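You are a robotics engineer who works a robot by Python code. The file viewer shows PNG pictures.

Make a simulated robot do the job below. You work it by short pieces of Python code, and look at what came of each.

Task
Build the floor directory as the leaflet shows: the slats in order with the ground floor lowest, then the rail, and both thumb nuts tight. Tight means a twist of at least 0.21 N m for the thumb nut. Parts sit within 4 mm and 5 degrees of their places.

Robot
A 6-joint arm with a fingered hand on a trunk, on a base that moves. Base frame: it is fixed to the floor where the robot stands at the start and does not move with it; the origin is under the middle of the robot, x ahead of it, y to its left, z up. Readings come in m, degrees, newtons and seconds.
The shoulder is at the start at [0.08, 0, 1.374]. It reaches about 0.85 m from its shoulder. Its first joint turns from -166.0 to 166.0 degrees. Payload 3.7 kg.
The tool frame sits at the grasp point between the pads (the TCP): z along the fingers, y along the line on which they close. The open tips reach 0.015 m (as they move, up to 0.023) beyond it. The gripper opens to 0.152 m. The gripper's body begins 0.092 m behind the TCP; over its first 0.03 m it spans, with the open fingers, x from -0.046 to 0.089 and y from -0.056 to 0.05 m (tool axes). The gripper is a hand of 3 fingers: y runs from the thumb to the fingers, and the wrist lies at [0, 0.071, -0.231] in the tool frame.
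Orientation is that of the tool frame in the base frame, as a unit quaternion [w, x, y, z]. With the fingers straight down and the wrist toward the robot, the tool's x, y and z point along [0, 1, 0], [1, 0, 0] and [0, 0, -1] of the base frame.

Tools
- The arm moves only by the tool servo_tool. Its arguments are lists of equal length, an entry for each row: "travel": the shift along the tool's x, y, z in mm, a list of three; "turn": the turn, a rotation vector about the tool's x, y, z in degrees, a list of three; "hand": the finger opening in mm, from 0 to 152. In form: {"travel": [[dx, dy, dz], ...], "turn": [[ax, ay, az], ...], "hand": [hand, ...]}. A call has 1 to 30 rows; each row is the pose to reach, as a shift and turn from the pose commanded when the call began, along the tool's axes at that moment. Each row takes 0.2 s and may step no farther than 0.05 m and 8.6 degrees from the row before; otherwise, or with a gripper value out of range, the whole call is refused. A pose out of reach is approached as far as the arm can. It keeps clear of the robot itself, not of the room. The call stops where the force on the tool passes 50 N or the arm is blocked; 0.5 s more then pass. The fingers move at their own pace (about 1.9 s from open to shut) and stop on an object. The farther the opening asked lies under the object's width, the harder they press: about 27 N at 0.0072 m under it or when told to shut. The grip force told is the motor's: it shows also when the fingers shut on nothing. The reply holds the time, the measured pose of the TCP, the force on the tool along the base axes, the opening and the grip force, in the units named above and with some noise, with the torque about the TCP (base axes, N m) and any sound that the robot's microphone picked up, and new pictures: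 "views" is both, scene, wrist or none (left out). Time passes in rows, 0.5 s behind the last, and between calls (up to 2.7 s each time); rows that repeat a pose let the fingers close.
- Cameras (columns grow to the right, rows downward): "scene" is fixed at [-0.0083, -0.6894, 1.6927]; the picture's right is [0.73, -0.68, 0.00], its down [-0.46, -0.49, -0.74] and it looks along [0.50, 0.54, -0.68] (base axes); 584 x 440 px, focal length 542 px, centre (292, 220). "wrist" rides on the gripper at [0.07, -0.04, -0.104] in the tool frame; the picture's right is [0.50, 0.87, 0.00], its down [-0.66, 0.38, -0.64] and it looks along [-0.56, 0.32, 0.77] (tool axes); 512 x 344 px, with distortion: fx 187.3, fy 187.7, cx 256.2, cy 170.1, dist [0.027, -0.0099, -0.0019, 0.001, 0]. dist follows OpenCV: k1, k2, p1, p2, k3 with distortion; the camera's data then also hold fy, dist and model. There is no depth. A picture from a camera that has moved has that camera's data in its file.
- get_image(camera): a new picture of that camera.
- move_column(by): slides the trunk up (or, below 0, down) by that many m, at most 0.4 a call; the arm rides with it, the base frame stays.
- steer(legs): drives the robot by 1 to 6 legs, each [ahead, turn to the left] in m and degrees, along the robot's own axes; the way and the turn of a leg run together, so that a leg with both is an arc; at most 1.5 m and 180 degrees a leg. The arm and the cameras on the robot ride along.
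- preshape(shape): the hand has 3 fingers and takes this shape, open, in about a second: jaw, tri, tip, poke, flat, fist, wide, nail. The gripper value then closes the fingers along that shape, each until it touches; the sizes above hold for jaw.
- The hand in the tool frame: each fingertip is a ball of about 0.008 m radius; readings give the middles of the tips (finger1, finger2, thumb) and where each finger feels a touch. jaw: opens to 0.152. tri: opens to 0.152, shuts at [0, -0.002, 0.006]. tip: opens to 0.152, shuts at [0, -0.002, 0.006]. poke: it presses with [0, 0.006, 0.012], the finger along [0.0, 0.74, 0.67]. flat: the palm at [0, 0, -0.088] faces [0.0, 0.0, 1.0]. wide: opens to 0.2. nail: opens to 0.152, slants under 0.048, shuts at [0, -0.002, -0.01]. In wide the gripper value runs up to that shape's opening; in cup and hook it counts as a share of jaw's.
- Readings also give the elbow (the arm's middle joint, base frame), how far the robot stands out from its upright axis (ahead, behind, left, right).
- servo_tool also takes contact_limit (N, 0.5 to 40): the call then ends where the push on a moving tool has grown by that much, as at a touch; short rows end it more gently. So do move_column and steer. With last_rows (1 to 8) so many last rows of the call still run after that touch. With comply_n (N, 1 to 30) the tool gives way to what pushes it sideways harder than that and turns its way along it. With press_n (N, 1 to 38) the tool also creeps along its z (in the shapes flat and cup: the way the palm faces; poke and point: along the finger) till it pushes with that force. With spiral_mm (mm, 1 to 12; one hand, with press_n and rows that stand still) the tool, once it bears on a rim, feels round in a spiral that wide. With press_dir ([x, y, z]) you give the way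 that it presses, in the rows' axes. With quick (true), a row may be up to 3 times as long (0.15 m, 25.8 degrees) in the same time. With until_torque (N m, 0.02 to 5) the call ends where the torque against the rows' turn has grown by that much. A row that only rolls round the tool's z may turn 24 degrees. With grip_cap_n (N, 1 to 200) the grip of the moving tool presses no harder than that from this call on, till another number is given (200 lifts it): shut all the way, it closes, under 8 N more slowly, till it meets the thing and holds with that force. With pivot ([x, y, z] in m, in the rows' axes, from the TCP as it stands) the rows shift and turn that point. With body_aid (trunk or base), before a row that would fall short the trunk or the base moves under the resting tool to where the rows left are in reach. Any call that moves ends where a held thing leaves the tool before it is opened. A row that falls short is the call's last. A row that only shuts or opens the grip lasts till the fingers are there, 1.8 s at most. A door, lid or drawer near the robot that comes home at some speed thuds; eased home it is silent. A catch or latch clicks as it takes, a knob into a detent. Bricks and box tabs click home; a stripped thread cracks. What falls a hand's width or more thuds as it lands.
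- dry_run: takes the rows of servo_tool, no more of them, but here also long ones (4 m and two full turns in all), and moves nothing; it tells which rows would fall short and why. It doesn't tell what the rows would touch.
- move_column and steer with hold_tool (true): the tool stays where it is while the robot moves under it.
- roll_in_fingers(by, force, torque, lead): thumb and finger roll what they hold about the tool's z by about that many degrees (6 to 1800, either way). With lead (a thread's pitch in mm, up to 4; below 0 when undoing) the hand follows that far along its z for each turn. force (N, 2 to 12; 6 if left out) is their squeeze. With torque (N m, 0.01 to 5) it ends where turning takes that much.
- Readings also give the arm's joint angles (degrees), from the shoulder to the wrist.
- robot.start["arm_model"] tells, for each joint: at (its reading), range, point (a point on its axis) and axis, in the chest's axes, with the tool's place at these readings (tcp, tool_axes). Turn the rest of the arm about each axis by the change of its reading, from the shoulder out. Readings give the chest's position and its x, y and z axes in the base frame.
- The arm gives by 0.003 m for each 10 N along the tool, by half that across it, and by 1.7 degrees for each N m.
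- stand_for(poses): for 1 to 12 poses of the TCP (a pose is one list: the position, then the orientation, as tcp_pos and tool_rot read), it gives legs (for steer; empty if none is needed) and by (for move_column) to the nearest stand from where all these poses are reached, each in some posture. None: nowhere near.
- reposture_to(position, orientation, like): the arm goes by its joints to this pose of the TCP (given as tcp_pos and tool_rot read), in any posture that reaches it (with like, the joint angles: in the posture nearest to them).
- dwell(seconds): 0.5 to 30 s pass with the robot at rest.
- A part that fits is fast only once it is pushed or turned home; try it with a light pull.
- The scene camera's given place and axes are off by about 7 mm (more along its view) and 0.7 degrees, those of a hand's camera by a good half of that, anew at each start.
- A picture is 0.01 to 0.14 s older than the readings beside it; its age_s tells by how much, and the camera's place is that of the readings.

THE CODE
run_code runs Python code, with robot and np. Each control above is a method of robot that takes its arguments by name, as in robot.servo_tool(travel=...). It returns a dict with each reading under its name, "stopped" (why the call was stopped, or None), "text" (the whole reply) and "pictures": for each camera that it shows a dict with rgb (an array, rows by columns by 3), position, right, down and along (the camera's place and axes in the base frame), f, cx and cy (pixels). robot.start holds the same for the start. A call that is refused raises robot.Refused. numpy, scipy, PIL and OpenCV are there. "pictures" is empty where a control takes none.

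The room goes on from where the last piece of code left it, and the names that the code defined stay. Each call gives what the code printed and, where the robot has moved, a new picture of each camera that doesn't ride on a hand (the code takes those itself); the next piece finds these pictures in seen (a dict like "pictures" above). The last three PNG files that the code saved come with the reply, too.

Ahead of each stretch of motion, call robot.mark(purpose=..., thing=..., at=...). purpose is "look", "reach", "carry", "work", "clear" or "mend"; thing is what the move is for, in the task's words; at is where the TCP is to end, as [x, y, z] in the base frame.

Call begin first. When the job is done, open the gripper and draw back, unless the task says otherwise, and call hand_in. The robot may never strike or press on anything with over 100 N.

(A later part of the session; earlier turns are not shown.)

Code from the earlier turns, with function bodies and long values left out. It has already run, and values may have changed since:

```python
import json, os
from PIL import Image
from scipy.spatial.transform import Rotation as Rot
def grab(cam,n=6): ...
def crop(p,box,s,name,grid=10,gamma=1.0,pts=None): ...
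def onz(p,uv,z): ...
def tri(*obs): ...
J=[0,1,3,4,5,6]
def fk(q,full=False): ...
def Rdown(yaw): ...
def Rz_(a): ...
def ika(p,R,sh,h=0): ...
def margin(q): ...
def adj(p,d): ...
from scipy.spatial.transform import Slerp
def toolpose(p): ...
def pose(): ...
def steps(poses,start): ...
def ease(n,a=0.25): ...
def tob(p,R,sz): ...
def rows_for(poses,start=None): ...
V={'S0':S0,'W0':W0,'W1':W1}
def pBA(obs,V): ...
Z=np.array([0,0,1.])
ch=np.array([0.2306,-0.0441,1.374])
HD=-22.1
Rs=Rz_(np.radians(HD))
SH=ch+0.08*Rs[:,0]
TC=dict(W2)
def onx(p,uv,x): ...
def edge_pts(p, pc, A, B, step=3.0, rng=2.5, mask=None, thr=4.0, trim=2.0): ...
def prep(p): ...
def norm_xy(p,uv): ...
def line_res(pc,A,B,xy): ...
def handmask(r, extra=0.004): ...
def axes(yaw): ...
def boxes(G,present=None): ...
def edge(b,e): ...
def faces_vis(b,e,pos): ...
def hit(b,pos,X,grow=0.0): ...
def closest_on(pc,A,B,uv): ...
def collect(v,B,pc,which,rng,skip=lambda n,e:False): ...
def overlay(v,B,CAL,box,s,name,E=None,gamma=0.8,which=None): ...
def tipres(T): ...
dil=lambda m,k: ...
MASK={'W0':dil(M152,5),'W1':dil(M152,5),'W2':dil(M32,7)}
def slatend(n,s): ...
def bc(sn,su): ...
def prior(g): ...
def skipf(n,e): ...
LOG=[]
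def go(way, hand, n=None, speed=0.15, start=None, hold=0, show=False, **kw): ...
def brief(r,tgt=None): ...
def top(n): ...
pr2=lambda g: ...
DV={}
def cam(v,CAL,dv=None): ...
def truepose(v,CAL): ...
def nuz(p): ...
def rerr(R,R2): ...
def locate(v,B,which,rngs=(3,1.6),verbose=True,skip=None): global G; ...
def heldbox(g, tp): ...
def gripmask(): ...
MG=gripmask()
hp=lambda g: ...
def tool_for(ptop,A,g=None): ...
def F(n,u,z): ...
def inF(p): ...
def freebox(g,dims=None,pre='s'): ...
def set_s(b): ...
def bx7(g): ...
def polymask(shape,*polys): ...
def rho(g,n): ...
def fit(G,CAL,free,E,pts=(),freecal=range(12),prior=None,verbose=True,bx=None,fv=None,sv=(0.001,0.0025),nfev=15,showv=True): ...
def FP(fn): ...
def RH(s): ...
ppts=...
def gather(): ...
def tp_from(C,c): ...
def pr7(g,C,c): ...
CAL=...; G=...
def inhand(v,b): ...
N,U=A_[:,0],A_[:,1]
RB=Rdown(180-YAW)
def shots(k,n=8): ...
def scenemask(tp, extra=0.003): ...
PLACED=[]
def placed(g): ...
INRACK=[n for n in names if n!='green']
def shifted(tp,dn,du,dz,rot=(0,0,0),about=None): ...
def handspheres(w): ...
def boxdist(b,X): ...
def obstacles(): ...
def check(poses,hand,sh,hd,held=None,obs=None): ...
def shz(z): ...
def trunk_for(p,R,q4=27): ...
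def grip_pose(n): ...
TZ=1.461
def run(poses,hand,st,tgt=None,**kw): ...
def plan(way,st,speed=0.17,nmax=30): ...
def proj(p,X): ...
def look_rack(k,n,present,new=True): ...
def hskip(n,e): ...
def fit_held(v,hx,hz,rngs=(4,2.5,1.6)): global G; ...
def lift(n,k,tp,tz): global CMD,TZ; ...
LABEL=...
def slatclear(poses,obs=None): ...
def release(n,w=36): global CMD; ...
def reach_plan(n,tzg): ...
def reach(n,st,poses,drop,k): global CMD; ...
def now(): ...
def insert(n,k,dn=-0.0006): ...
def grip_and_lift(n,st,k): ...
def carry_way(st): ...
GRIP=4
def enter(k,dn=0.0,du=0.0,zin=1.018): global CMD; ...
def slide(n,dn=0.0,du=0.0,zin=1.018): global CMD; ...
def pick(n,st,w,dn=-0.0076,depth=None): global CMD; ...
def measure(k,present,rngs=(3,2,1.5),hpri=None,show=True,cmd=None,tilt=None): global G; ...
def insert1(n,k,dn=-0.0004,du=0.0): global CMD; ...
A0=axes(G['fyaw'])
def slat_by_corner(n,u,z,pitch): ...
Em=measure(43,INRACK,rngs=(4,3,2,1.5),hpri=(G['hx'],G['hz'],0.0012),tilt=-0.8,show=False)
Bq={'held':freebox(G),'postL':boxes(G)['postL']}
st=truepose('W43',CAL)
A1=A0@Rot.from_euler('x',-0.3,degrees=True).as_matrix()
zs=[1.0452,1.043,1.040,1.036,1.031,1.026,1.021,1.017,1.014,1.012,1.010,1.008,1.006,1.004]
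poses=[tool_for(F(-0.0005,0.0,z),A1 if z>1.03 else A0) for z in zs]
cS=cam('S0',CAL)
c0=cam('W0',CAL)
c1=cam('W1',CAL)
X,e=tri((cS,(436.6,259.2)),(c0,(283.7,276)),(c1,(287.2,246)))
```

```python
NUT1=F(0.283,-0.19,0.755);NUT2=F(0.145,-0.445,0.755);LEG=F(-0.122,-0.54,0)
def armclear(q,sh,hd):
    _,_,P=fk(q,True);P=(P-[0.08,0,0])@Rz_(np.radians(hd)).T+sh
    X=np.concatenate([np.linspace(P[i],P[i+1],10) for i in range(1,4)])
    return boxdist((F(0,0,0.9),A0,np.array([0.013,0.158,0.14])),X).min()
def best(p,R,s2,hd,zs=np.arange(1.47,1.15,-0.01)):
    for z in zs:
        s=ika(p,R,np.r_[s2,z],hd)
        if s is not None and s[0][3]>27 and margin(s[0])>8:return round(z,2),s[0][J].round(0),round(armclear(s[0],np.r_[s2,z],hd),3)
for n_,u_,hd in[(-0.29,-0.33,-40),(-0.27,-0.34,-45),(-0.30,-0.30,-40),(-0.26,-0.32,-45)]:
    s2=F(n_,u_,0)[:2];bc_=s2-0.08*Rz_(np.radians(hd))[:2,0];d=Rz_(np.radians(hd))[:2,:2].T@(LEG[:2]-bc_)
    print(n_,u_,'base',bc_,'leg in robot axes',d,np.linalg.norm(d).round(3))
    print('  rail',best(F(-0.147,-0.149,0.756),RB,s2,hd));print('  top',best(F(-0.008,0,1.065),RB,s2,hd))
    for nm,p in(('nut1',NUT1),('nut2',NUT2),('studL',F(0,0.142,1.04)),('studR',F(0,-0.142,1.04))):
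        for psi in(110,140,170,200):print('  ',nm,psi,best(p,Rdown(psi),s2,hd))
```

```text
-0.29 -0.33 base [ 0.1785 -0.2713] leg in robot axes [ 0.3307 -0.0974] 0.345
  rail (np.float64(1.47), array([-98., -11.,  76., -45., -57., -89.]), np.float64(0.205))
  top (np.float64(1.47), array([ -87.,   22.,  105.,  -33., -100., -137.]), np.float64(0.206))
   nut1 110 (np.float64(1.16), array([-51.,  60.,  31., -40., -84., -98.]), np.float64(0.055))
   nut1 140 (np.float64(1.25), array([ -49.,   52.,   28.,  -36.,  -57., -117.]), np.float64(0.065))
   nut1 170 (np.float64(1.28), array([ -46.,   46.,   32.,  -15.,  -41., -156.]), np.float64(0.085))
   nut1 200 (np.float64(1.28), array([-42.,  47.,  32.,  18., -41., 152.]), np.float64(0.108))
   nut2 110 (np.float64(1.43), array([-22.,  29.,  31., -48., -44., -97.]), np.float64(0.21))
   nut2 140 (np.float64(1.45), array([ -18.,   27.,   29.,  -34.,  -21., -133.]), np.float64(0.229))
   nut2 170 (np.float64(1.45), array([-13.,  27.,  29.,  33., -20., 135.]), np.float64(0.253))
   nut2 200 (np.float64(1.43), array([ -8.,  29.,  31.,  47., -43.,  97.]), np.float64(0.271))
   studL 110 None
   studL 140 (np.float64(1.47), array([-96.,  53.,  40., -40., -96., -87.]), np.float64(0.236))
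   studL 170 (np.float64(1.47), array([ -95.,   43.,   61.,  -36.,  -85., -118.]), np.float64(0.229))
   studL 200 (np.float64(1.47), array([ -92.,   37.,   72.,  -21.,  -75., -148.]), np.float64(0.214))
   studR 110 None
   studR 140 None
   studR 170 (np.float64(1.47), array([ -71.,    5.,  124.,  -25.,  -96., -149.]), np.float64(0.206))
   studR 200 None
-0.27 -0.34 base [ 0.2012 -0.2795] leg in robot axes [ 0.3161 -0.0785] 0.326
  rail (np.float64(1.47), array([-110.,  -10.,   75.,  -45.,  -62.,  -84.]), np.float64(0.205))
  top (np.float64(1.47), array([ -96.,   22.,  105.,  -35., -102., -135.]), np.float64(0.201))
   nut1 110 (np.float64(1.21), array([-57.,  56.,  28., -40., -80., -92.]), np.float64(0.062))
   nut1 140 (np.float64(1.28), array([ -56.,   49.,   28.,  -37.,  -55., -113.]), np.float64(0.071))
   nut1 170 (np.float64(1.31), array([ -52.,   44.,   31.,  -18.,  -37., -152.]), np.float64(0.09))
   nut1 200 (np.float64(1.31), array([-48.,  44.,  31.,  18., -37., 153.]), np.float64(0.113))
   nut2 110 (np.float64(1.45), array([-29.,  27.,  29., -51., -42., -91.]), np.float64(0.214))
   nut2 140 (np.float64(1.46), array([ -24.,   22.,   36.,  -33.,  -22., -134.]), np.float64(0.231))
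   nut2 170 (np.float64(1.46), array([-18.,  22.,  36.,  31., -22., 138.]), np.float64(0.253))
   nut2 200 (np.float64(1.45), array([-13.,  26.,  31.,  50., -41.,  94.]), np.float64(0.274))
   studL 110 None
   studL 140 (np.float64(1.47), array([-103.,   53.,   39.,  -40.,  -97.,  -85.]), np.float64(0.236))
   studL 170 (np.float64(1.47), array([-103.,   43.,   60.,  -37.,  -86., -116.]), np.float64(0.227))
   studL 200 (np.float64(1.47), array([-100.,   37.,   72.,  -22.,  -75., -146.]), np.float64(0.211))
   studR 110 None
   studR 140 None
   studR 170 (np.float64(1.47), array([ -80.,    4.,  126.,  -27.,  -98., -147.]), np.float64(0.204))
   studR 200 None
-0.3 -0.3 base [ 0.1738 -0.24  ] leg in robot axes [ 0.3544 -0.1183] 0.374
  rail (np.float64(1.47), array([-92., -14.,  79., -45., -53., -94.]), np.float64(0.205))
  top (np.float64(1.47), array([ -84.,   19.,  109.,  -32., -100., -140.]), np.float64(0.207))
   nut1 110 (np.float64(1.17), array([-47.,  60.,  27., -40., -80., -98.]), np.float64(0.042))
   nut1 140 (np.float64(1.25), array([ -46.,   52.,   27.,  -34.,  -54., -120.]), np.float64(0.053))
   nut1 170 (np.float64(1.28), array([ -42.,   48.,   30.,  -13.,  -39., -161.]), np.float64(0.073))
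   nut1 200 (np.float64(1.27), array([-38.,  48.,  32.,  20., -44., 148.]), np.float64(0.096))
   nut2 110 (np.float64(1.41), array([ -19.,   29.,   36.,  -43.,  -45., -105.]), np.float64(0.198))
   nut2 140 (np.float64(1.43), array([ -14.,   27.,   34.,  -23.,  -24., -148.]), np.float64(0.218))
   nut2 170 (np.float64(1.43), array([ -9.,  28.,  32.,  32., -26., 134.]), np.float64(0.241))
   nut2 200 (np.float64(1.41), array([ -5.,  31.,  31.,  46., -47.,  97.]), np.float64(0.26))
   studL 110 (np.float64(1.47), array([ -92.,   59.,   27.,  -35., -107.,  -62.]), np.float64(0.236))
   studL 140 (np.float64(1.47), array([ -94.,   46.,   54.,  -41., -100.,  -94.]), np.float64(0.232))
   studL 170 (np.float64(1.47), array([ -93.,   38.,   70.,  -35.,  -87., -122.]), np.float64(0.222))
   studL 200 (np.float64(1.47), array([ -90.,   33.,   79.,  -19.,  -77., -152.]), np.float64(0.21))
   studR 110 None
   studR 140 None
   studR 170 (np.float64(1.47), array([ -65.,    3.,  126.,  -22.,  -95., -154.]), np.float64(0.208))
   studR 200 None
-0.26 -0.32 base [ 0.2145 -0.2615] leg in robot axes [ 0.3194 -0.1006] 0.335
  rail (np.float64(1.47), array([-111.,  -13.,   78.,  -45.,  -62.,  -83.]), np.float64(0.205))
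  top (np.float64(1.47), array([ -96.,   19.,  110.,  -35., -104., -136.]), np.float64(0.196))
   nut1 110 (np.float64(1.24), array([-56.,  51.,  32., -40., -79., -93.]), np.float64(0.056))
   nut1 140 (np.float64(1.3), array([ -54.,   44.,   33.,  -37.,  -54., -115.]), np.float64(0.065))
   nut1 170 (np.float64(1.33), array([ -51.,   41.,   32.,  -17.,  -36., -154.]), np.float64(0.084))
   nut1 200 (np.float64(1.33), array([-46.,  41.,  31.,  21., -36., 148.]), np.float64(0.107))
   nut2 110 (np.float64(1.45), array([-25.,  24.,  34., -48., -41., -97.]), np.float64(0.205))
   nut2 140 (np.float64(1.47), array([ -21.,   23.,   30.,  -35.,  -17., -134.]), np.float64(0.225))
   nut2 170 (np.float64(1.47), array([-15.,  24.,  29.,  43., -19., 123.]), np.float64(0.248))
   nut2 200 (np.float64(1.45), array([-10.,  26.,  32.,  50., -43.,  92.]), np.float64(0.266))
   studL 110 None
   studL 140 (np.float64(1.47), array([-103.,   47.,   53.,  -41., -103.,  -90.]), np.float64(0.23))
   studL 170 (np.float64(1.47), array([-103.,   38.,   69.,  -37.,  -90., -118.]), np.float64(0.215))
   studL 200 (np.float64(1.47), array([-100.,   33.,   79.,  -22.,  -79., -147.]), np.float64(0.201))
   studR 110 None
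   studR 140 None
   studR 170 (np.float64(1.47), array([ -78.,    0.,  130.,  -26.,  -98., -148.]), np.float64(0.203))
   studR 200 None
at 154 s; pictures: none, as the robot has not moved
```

```python
PLACED.append('white')
st=now();n0,u0,z0=inF(st[0]);end=(F(-0.008,0.0,1.075),RB)
robot.mark(purpose='clear',thing=LABEL['white'],at=end[0].round(4).tolist())
try:
    r=robot.preshape(shape='nail');brief(r)
    st=now();poses=plan([(F(n0,u0,z0+0.025),st[1]),end],st,0.08)
    check(poses,[152]*30,shz(r['chest position'][2]),HD)
    r=run(poses,np.interp(np.arange(len(poses)),[1,len(poses)-1],[152,60]),st);CMD=end
    shots(45,6);crop(V['W45'],(0,0,512,344),3,'a.png',grid=20,gamma=0.8);crop(V['S45'],(225,80,365,330),4,'b.png',gamma=0.8)
except robot.Refused as e:print('refused',e)
```

```text
t 155.1 stop None F [-0.2, 0.3, -0.1] M [0.04, -0.03, -0.03] w 0.1411 ff 0.0 tips [[0.0659, 0.0378, 0.0089], [-0.066, 0.0379, 0.0088], [0.0009, -0.0789, 0.0085]] q [-38.3, -11.2, 0.0, 133.8, -19.7, -86.1, -160.8] trunk 1.4647
  pose [ 0.5753 -0.0465  1.0056] read [0.5723, -0.0456, 1.0061] 
hand clearance 0.049, arm axis to posts 0.230, joint margin 1.8
t 157.0 stop None F [-0.6, -0.2, -0.7] M [0.0, 0.0, 0.0] w 0.0892 ff 0.0 tips [[0.0389, 0.0224, 0.0048], [-0.043, 0.0247, 0.0068], [0.0002, -0.0548, 0.0055]] q [-34.3, -3.7, 0.0, 145.4, -14.4, -103.4, -166.4] trunk 1.4647
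  pose [ 0.5726 -0.044   1.075 ] read [0.572, -0.0443, 1.0754] err mm (n,u,z) [-1.91  1.69  0.01] rot [-0.18 -0.1   0.23]
at 157 s; pictures: scene, a.png, b.png
```

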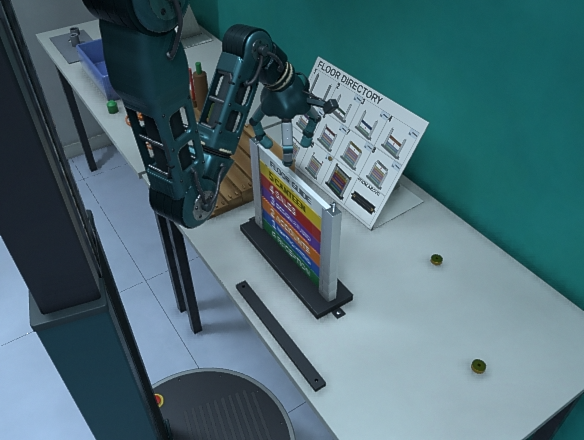

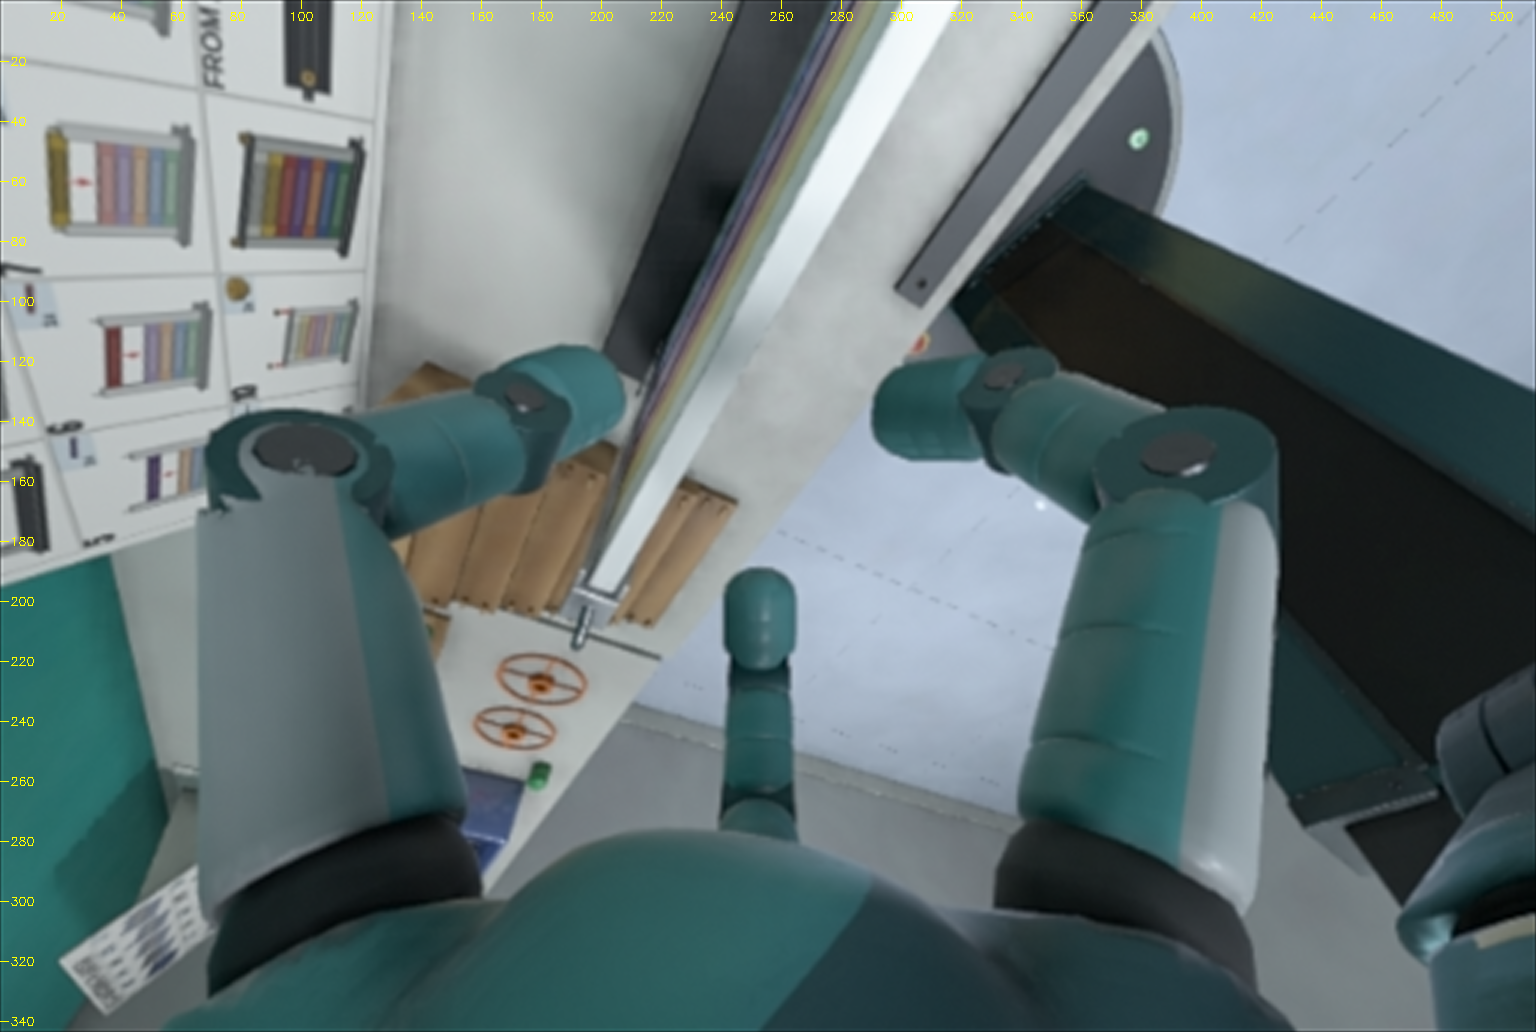

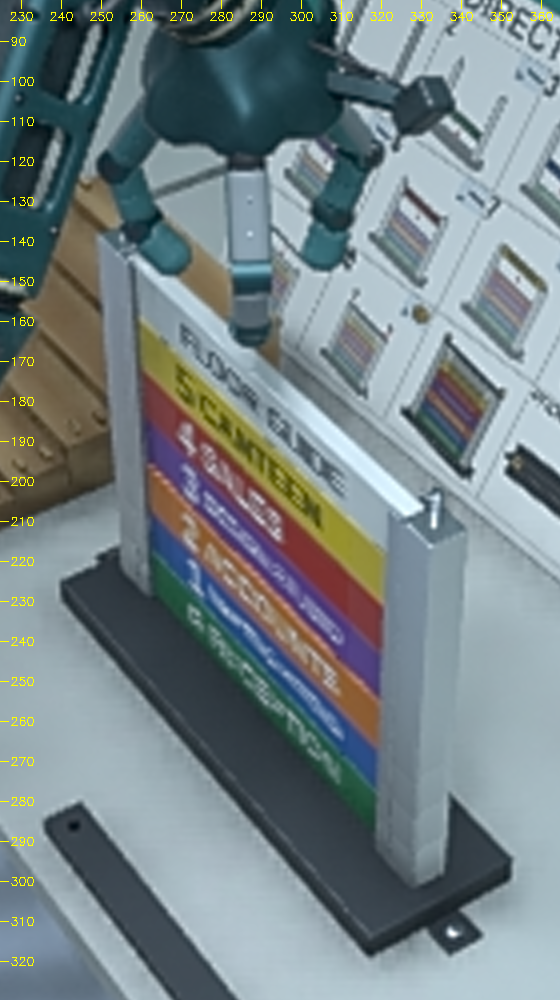

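```python
print(LOG[-1]['stands out'],LOG[-1]['robot x, y, heading'],LOG[-1]['chest position'],LOG[-1]['chest axes'])
for z in(0.2,0.25,0.3):
    P=np.array([onz(c0,uv,z) for uv in[(160,84),(176,82),(195,86),(212,96),(225,112),(229,128),(226,145),(215,159),(200,166),(183,166),(165,160)]])
    print(z,np.linalg.norm(P[:,:2],axis=1).round(3))
for uv in[(176,71),(200,75),(220,92),(232,120)]:print([np.linalg.norm(onz(c0,uv,z)[:2]).round(3) for z in(0.03,0.1,0.2)],onz(c0,uv,0.05))
B2=F(-0.345,-0.295,0);H2=-48.0;R2=Rz_(np.radians(H2));SH2=B2+0.08*R2[:,0]
print('base',B2,'leg',R2.T@(LEG-B2),'shoulder',inF(SH2))
def tob(p,R,sz):return Rs@(R2.T@(np.array(p)-B2))+[ch[0],ch[1],1.4647-sz],Rs@R2.T@R
ex=[tob(F(-0.147,-0.17,0.95),RB,1.4647),tob(F(-0.147,-0.149,0.85),RB,1.4647),tob(F(-0.147,-0.149,0.754),RB,1.4647),tob(F(-0.147,-0.149,1.0),RB,1.4647),tob(F(-0.008,0,1.07),RB,1.4647)]
p,R=pose();mid=(0.5*(p+ex[0][0])+[0,0.08,0.02],Slerp([0,1],Rot.from_matrix([R,ex[0][1]]))(0.5).as_matrix())
tr,tu=rows_for([mid]+ex);print(robot.dry_run(travel=tr,turn=tu,hand=[48]*len(tr))['text'])
crop(V['W0'],(130,60,250,180),8,'a.png',gamma=0.7)
```

```text
[0.401, 0.268, 0.304, 0.304] [0.2288, -0.0421, -22.1] [0.2294, -0.0436, 1.4647] [[0.9264, -0.3766, 0.0], [0.3766, 0.9264, -0.0001], [0.0001, 0.0001, 1.0]]
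0.2 [0.241 0.245 0.252 0.26  0.265 0.261 0.26  0.269 0.287 0.295 0.297]
0.25 [0.25  0.261 0.272 0.28  0.281 0.27  0.256 0.248 0.251 0.25  0.248]
0.3 [0.262 0.278 0.292 0.3   0.298 0.281 0.256 0.232 0.218 0.206 0.2  ]
[np.float64(0.257), np.float64(0.27), np.float64(0.295)] [-0.1472  0.2145  0.05  ]
[np.float64(0.256), np.float64(0.279), np.float64(0.313)] [-0.0272  0.2615  0.05  ]
[np.float64(0.248), np.float64(0.272), np.float64(0.306)] [0.1037 0.2332 0.05  ]
[np.float64(0.261), np.float64(0.269), np.float64(0.286)] [0.2385 0.1103 0.05  ]
base [ 0.1916 -0.2788  0.    ] leg [ 0.3267 -0.0551  0.    ] shoulder [-0.2821 -0.3444  0.    ]
every row is in reach
fingertips at the last pose, as now bent (base frame): [[0.464, 0.295, 1.071], [0.446, 0.358, 1.071], [0.513, 0.343, 1.067]]
at 157 s; pictures: scene, a.png
```

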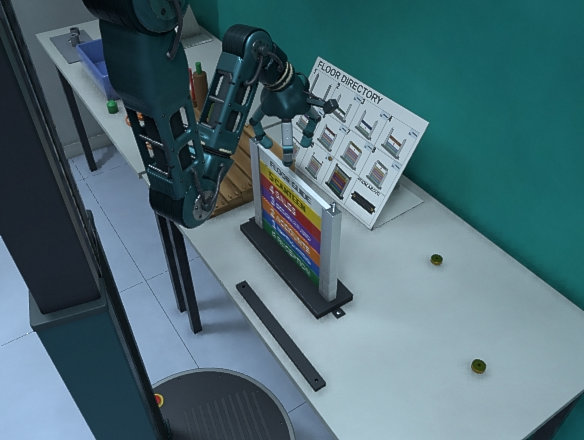

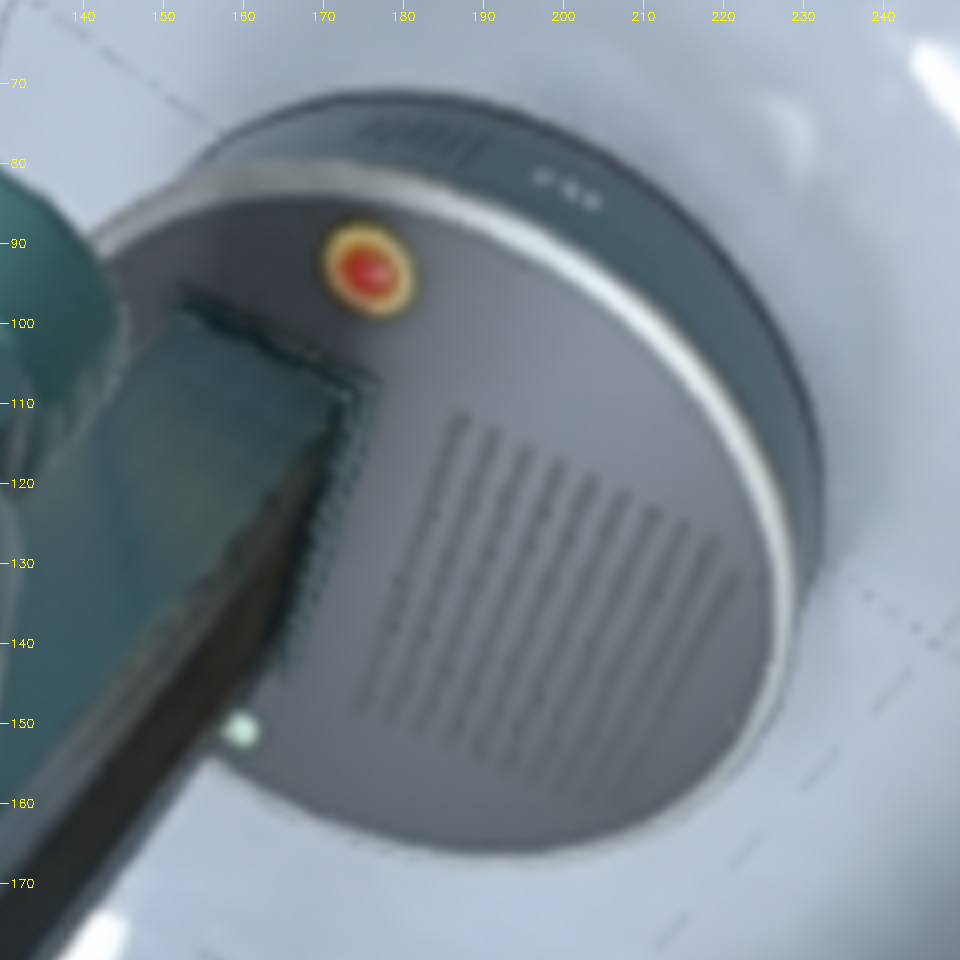

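```python
th=np.linspace(0,2*np.pi,40);ring=B2+np.stack([0.27*np.cos(th),0.27*np.sin(th),0*th],1)
a=crop(V['W0'],(100,100,300,300),4,'a.png',grid=20,gamma=0.7,pts=proj(c0,ring))
b=crop(V['W1'],(90,120,290,320),4,'b.png',grid=20,gamma=0.7,pts=proj(c1,ring))
Image.fromarray(np.concatenate([a,b],1)).save('a.png');os.remove('b.png')
```

```text
at 157 s; pictures: a.png
```

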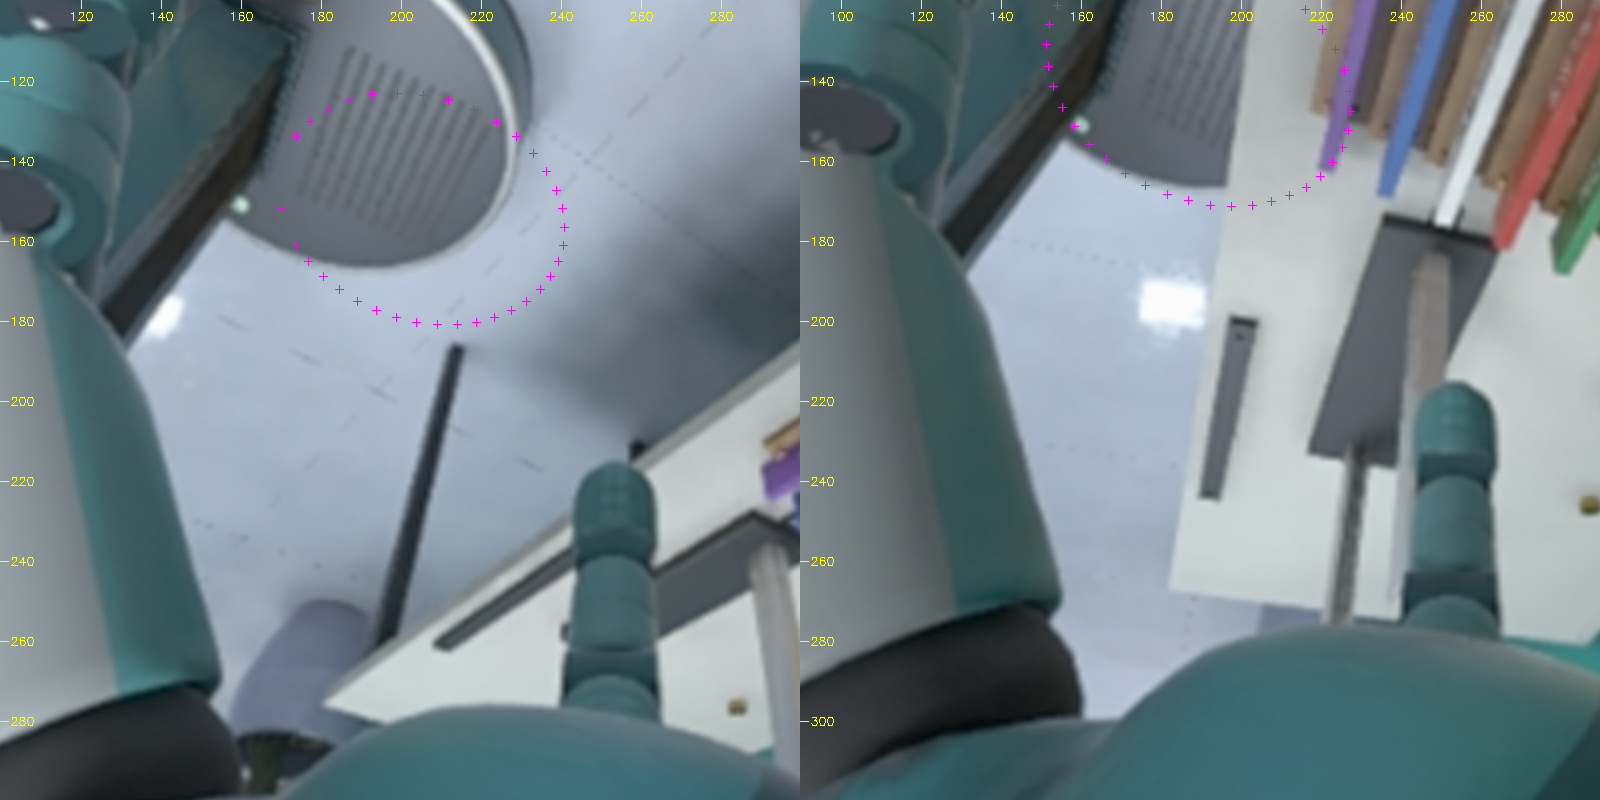

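```python
robot.mark(purpose='reach',thing='rail',at=F(-0.147,-0.149,0.756).round(4).tolist())
r=robot.steer(legs=[[0,-77.2],[0.238,0],[0,51.3]]);brief(r);print(r['robot x, y, heading'],r['chest position'],r['chest axes'],r['stands out'])
shots(46,6);crop(V['W46'],(0,0,512,344),3,'a.png',grid=20,gamma=0.8)
```

```text
t 164.8 stop None F [-1.2, 0.5, -0.6] M [0.01, 0.0, 0.02] w 0.0593 ff 0.0 tips [[0.0333, 0.0183, -0.0022], [-0.0332, 0.0195, -0.0018], [0.0003, -0.0377, -0.0015]] q [-34.5, -3.8, 0.0, 145.4, -14.5, -103.4, -166.3] trunk 1.4643
  pose [ 0.498  -0.4323  1.0749] read [0.4978, -0.4327, 1.0744] 
[0.191, -0.2795, -48.6] [0.192, -0.2779, 1.4643] [[0.6573, -0.7536, -0.0001], [0.7536, 0.6573, 0.0001], [0.0, -0.0001, 1.0]] [0.4, 0.268, 0.304, 0.304]
at 165 s; pictures: scene, a.png
```

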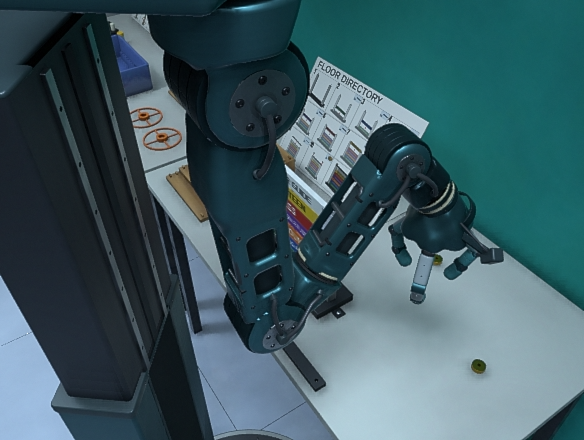

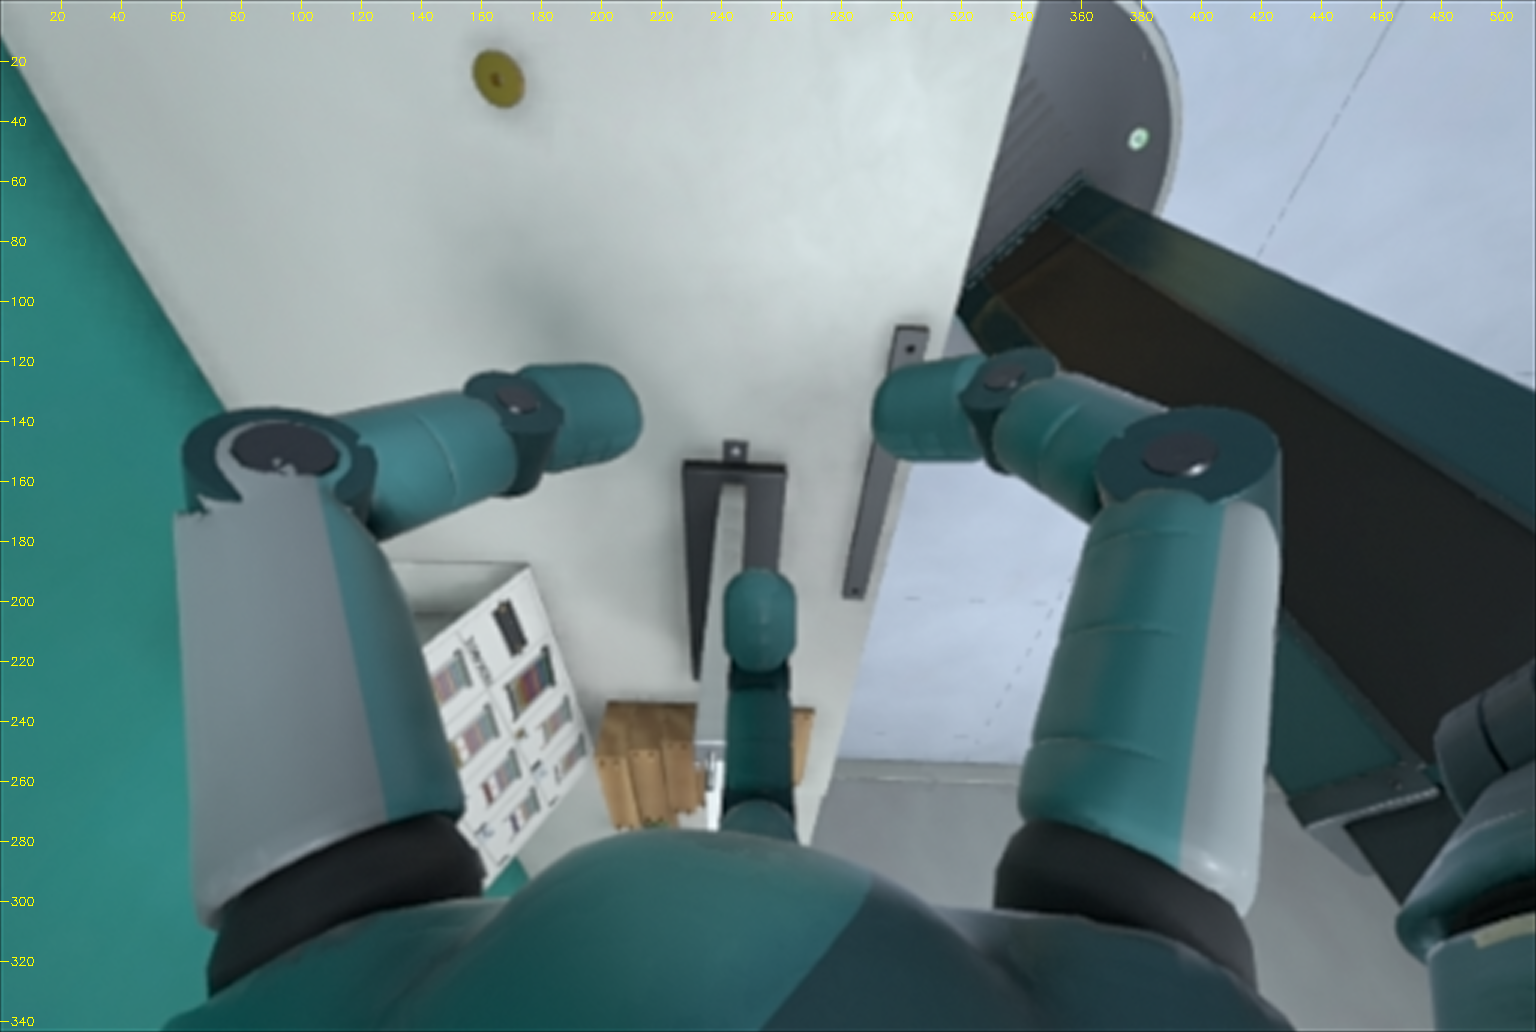

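```python
ch=np.array([0.192,-0.2782,0.0]);HD=-48.9;Rs=Rz_(np.radians(HD));SH=ch+0.08*Rs[:,0];TZ=1.4645
def obstacles():
    return [(F(0,0,0.895),A0,np.array([0.0125,0.157,0.1375])),(F(0,0,0.75),A0,np.array([0.049,0.169,0.008]))]
MASK['W46']=dil(handmask(0.038,0.006),9)
B=boxes(G,[]);E46=locate('W46',B,['base','rail'],rngs=(3,1.6));st=truepose('W46',CAL);print(nuz(st[0]-pose()[0]),rerr(st[1],pose()[1]),inF(st[0]))
RC=np.array([G['rx'],G['ry'],G['rz']]);print('rail',inF(RC))
RR=Rdown(180-G['ryaw'])
def jointpath(st,end,n,tz=None):
    sh=shz(tz or TZ);a=ika(*st,sh,HD)[0];b=ika(*end,sh,HD)[0];out=[]
    for s in ease(n):
        p,R=fk(a+(b-a)*s);out.append((Rs@(p-[0.08,0,0])+sh,Rs@R))
    out[-1]=end;return out,a,b
end=(RC-0.008*N+0.045*Z,RR)
way=[(F(-0.075,-0.305,1.02),Rdown(152)),(F(-0.135,-0.205,0.92),Rdown(164)),(F(-0.1465,-0.155,0.84),RR),end]
poses=plan(way,st,0.16);check(poses,[60]*30,shz(TZ),HD)
for p,R in poses[::2]:print(inF(p),ika(p,R,shz(TZ),HD)[0][J].round(0))
tr,tu=rows_for(poses,st);print(robot.dry_run(travel=tr,turn=tu,hand=[48]*len(tr))['text'])
```

```text
cost 2.9 
W46 65 med 0.08 [ 0.2  0.3  0.2 -0.8  0.7 -0.5]
[-0.31  0.44  0.15] [0.04 0.01 0.05] [-0.0171 -0.3932  1.075 ]
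rail [-0.1385 -0.1489  0.7519]
hand clearance 0.059, arm axis to posts 0.205, joint margin 0.3
[-0.0215 -0.3867  1.0718] [ -36.   -5.  146.  -15. -103. -166.]
[-0.0461 -0.3498  1.0511] [ -46.  -12.  147.  -19.  -98. -159.]
[-0.0804 -0.2966  1.0134] [ -66.  -21.  143.  -27.  -91. -144.]
[-0.1146 -0.2466  0.9674] [ -88.  -24.  135.  -34.  -88. -126.]
[-0.1362 -0.2005  0.9144] [-102.  -22.  122.  -37.  -84. -113.]
[-0.1458 -0.1587  0.8521] [-110.  -16.  104.  -39.  -77. -103.]
[-0.1468 -0.1493  0.8054] [-111.  -13.   91.  -41.  -69.  -96.]
every row is in reach
fingertips at the last pose, as now bent (base frame): [[0.388, -0.199, 0.798], [0.399, -0.134, 0.798], [0.449, -0.177, 0.798]]
at 165 s; pictures: scene
```

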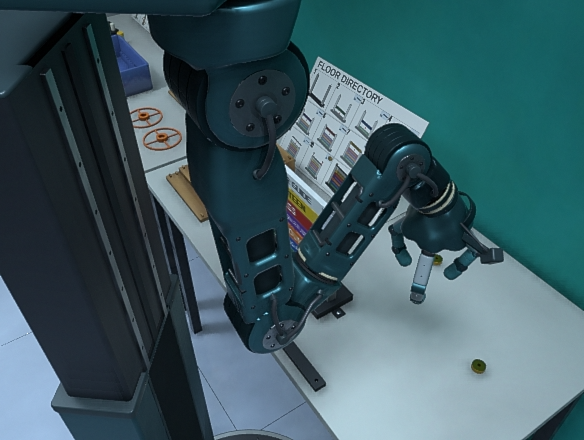

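```python
way=[(F(-0.06,-0.315,1.005),Rdown(151)),(F(-0.13,-0.21,0.91),Rdown(164)),(F(-0.1465,-0.155,0.835),RR),end]
poses=plan(way,st,0.16);check(poses,[60]*30,shz(TZ),HD)
r=run(poses,[48]*len(poses),st);CMD=end
shots(47,6);crop(V['W47'],(60,0,460,300),3.5,'a.png',grid=20,gamma=0.8)
```

```text
hand clearance 0.059, arm axis to posts 0.205, joint margin 1.8
t 168.0 stop None F [0.6, 0.4, 0.7] M [-0.03, -0.03, 0.01] w 0.0476 ff 0.1 tips [[0.0285, 0.0158, -0.0084], [-0.0285, 0.0162, -0.0102], [0.0005, -0.0319, -0.0098]] q [-110.4, -12.1, 0.0, 87.7, -41.4, -67.3, -94.8] trunk 1.4643
  pose [ 0.4151 -0.17    0.7947] read [0.4135, -0.1681, 0.7956] err mm (n,u,z) [ 3.01 -0.58 -2.22] rot [-0.07  0.06 -0.26]
at 168 s; pictures: scene, a.png
```

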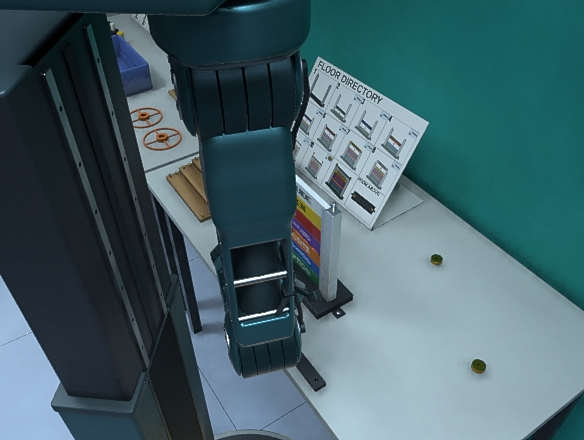

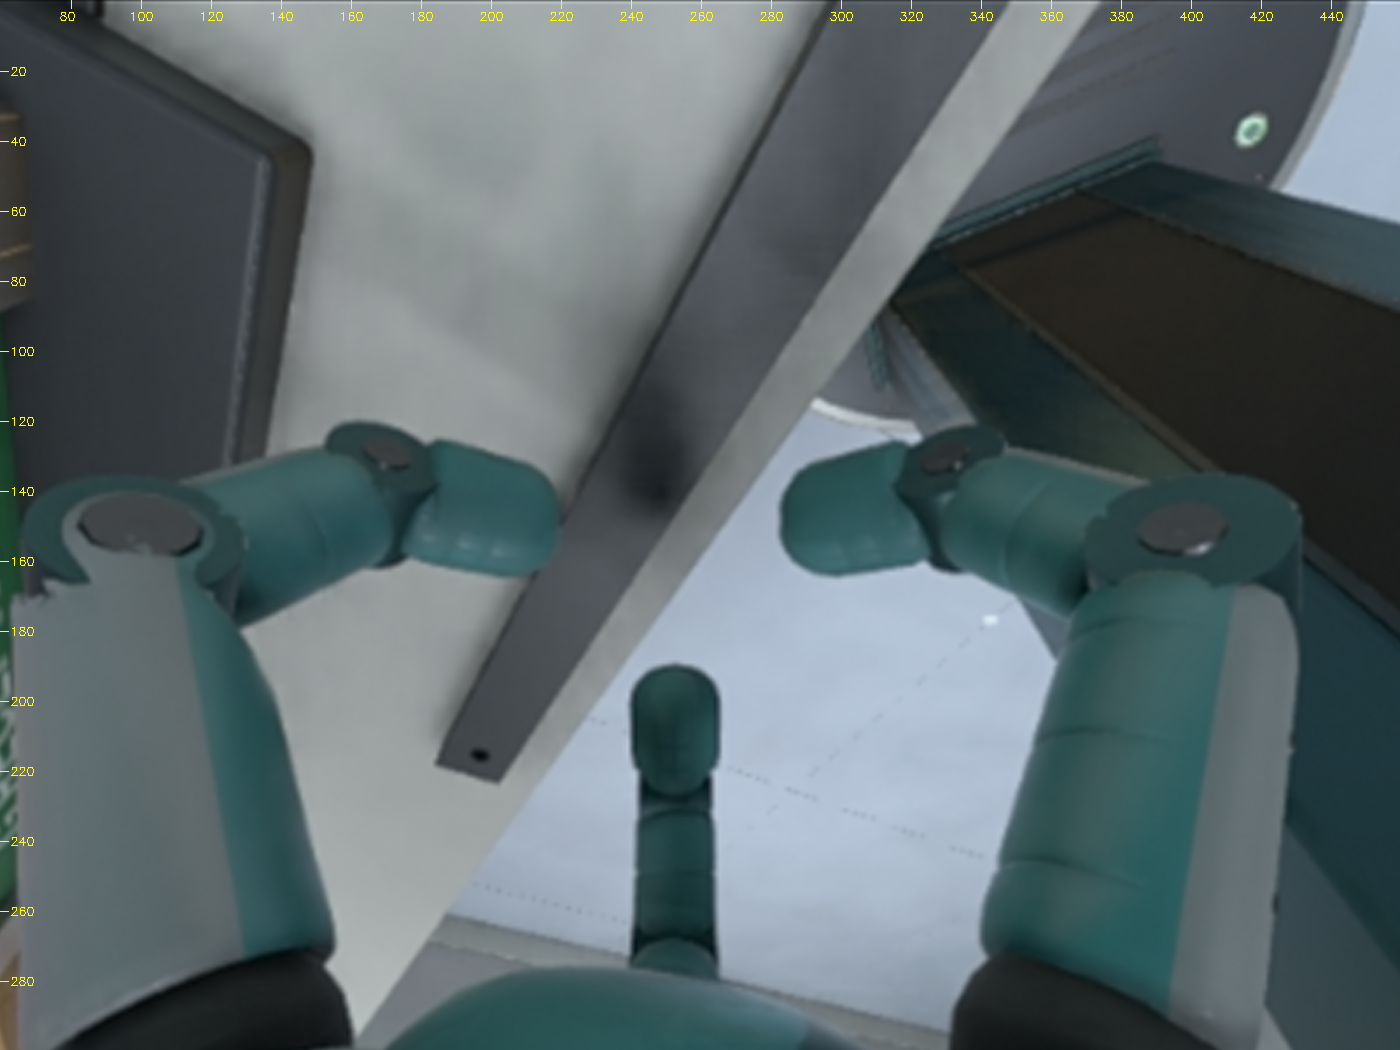

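```python
MASK['W47']=polymask((344,512),[[55,130],[150,115],[185,120],[222,138],[222,168],[175,170],[135,185],[165,272],[160,344],[40,344]],[[236,185],[270,185],[270,344],[236,344]],[[278,140],[330,115],[435,130],[435,344],[335,344],[335,170],[280,168]])
for v in('W10','W17','W22','W27'):MASK[v]=dil(MG,5)|polymask((344,512),[[300,145],[360,145],[430,344],[300,344]])
rv=['W1','W7','W10','W17','W22','W27','W46','W47']
hpts=[p for p in ppts[-4:]]+[('W47',RH(1),np.array([196.8,215.3]),0.25),('W10',RH(1),np.array([365.3,183.8]),0.25),('W46',RH(-1),np.array([303,115.8]),0.3),('W46',RH(1),np.array([284.5,196.4]),0.4)]
def stackbox(g):return (F(0,0,0.885),axes(g['fyaw']),np.array([0.0056,0.12,0.127]))
for it,rg in enumerate((3,2,1.5)):
    E=[]
    for v in ['S0']+rv:
        B=boxes(G,[]);k=int(v[1:])
        if k>=46:B['stack']=stackbox(G)
        if 7<=k<46:B['held']=heldbox({**G,'hx':0,'hy':-0.008,'hz':-0.002,'hxa':0,'hya':0,'hza':0},truepose(v,CAL));B['st']=(F(0,0,0.78),A0,np.array([0.007,0.12,truepose(v,CAL)[0][2]-0.78]))
        E+=collect(v,B,cam(v,CAL),['rail','base'],rg if k>7 else 1.5,lambda n,e:n=='base' and e[0]==2)
    G,_=fit(G,CAL,['rx','ry','ryaw','rz','rl','rw','rt','hs','bt','rb'],E,hpts,freecal=[],prior=lambda g:np.array([(g['bz']-g['bt']-g['rz']+g['rt'])/0.0003,(g['rb']-0.001)/0.0004]),verbose=it==2,bx=lambda g:boxes(g,[]))
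RC=np.array([G['rx'],G['ry'],G['rz']]);RR=Rdown(180-G['ryaw']);st=truepose('W47',CAL)
print('TCP from rail top',nuz(st[0]-RC),rerr(st[1],RR),'table',G['rz']-G['rt'])
overlay('W47',{k:b for k,b in boxes(G,[]).items() if k in('rail','base')},CAL,np.array((100,0,380,240)),4,'a.png',E)
print('dip',onx(adj(TC,CAL[6:12]),(170,129.5),0.008),'pip',onx(adj(TC,CAL[6:12]),(100,149.5),0.0095))
crop(V['W47'],(180,200,215,230),24,'b.png',grid=5,gamma=0.7)
```

```text
cost 129.1 rx=0.4203(0.0001) ry=-0.1701(0.0002) ryaw=9.92(0.05) rz=0.7510(0.0002) rl=0.3141(0.0004) rw=0.0261(0.0002) rt=0.0116(0.0002) hs=0.1423(0.0003) bt=0.0182(0.0003) rb=0.0008(0.0002)
S0 205 med 0.14 [0. 0. 0. 0. 0. 0.]
W1 53 med 0.14 [ 0.5 -0.5 -1.1 -1.4 -1.   1.1]
W10 193 med 0.54 [ 0.7  0.5 -0.2  2.4  0.  -3.6]
W17 300 med 0.07 [-0.2 -0.2  0.9 -1.3  0.   0.9]
W22 295 med 0.1 [-0.3  1.  -0.5 -0.9  0.4  3.3]
W27 228 med 0.11 [ 0.3  0.3  0.8 -0.9  0.3  0.2]
W46 62 med 0.07 [ 0.1  0.1  0.2 -0.4  0.8  0.4]
W47 202 med 0.13 [ 0.   1.   0.7 -1.  -1.7 -0.5]
W7 94 med 0.05 [-0.2 -0.3  1.  -0.6 -1.2 -1.4]
TCP from rail top [-5.66  0.38 43.84] [ 0.02  0.01 -0.31] table 0.739395574143051
dip [ 0.008  -0.0536 -0.0162] pip [ 0.0095 -0.068  -0.0481]
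at 168 s; pictures: a.png, b.png
```

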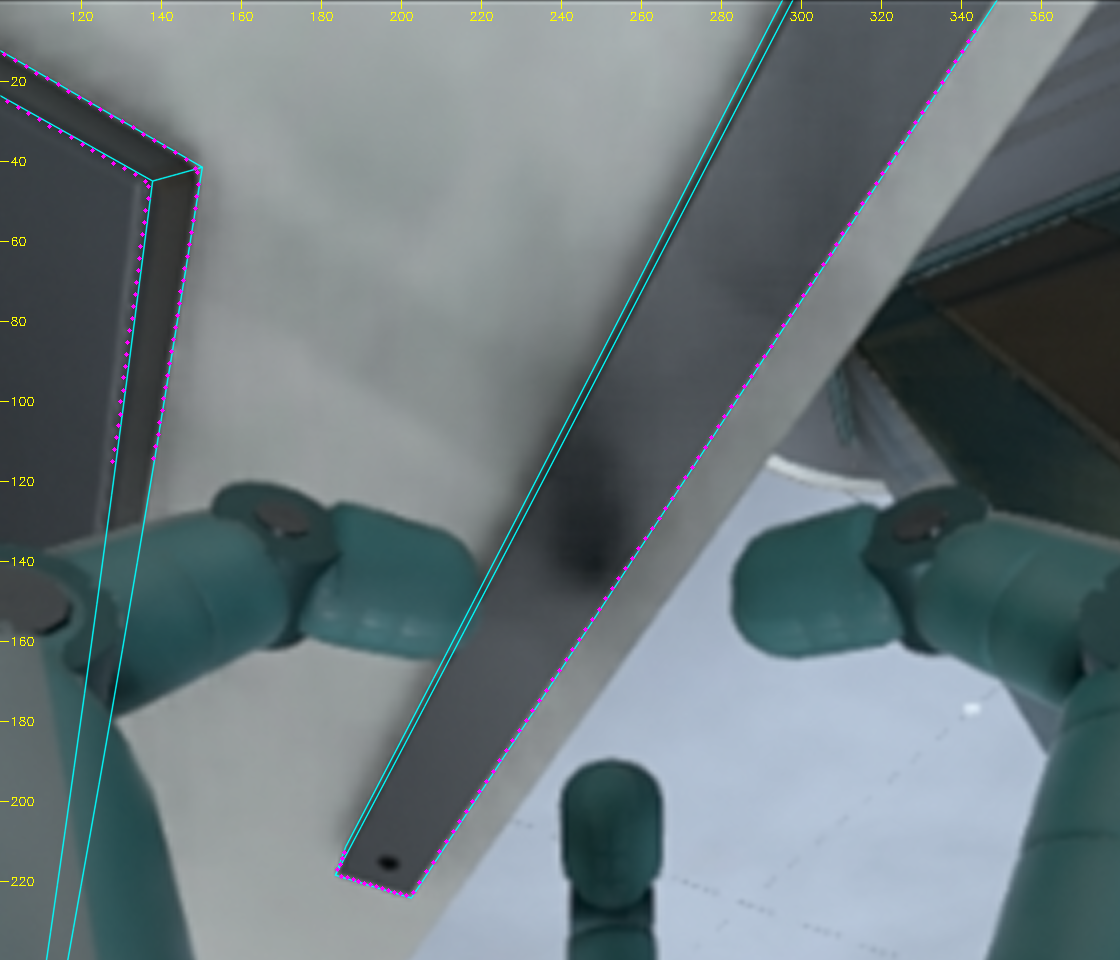

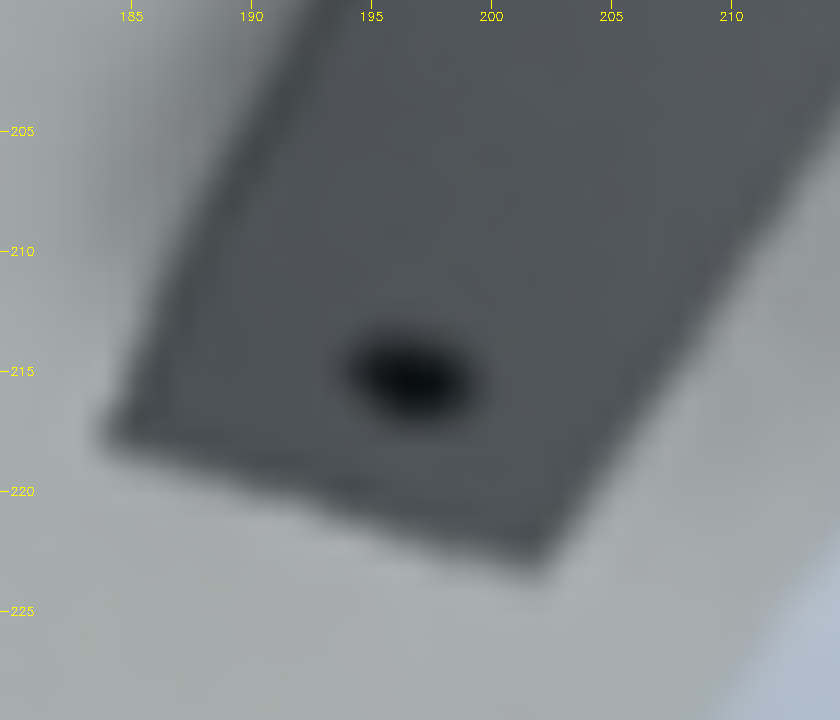

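```python
g=RC-0.0075*N
zs=[0.788,0.780,0.772,0.765,0.759,0.754,0.750,0.747,0.744,0.742,0.740,0.738,0.736,0.734]
p0_=st[0];poses=[]
for i,z in enumerate(zs):
    f=min(1,(i+1)/3);p=p0_*(1-f)+g*f;poses.append((np.r_[p[:2],z],Slerp([0,1],Rot.from_matrix([st[1],RR]))(f).as_matrix()))
r=run(poses,[48]*len(poses),st,contact_limit=3)
V['W48']=prep(grab('wrist',6));MASK['W48']=MASK['W47'];DV['W48']=DV['W47'].copy()
B={k:b for k,b in boxes(G,[]).items() if k in('rail','base')}
E48=locate('W48',B,['rail','base'],rngs=(3,1.6),skip=lambda n,e:n=='base' and e[0]==2);tp=truepose('W48',CAL);print('TCP from rail top',nuz(tp[0]-RC),rerr(tp[1],RR))
overlay('W48',B,CAL,np.array((100,0,400,280)),4,'a.png',E48)
```

```text
t 171.8 stop stopped in row 14: the force on the tool changed by as much as was asked; the commanded pose now lies on the row's line, as far along as the tool got F [0.3, 0.8, 0.2] M [-0.01, 0.01, 0.01] w 0.0483 ff 0.1 tips [[0.0276, 0.0153, -0.0089], [-0.0285, 0.0162, -0.0102], [0.0005, -0.0319, -0.0098]] q [-111.2, -7.6, 0.0, 69.9, -46.2, -57.7, -84.1] trunk 1.4642
  > stopped in row 14: the force on the tool changed by as much as was asked; the commanded pose now lies on the row's line, as far along as the tool got
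  pose [ 0.4126 -0.171   0.7377] read [0.4092, -0.1705, 0.738] err mm (n,u,z) [ 0.03 -2.21  3.73] rot [-0.06  0.14  0.31]
cost 70.9 
W48 271 med 0.37 [-0.1  1.9 -2.2  2.   7.6 -2.2]
TCP from rail top [ -8.14  -2.77 -10.55] [-0.28  0.3   0.68]
at 172 s; pictures: scene, a.png
```

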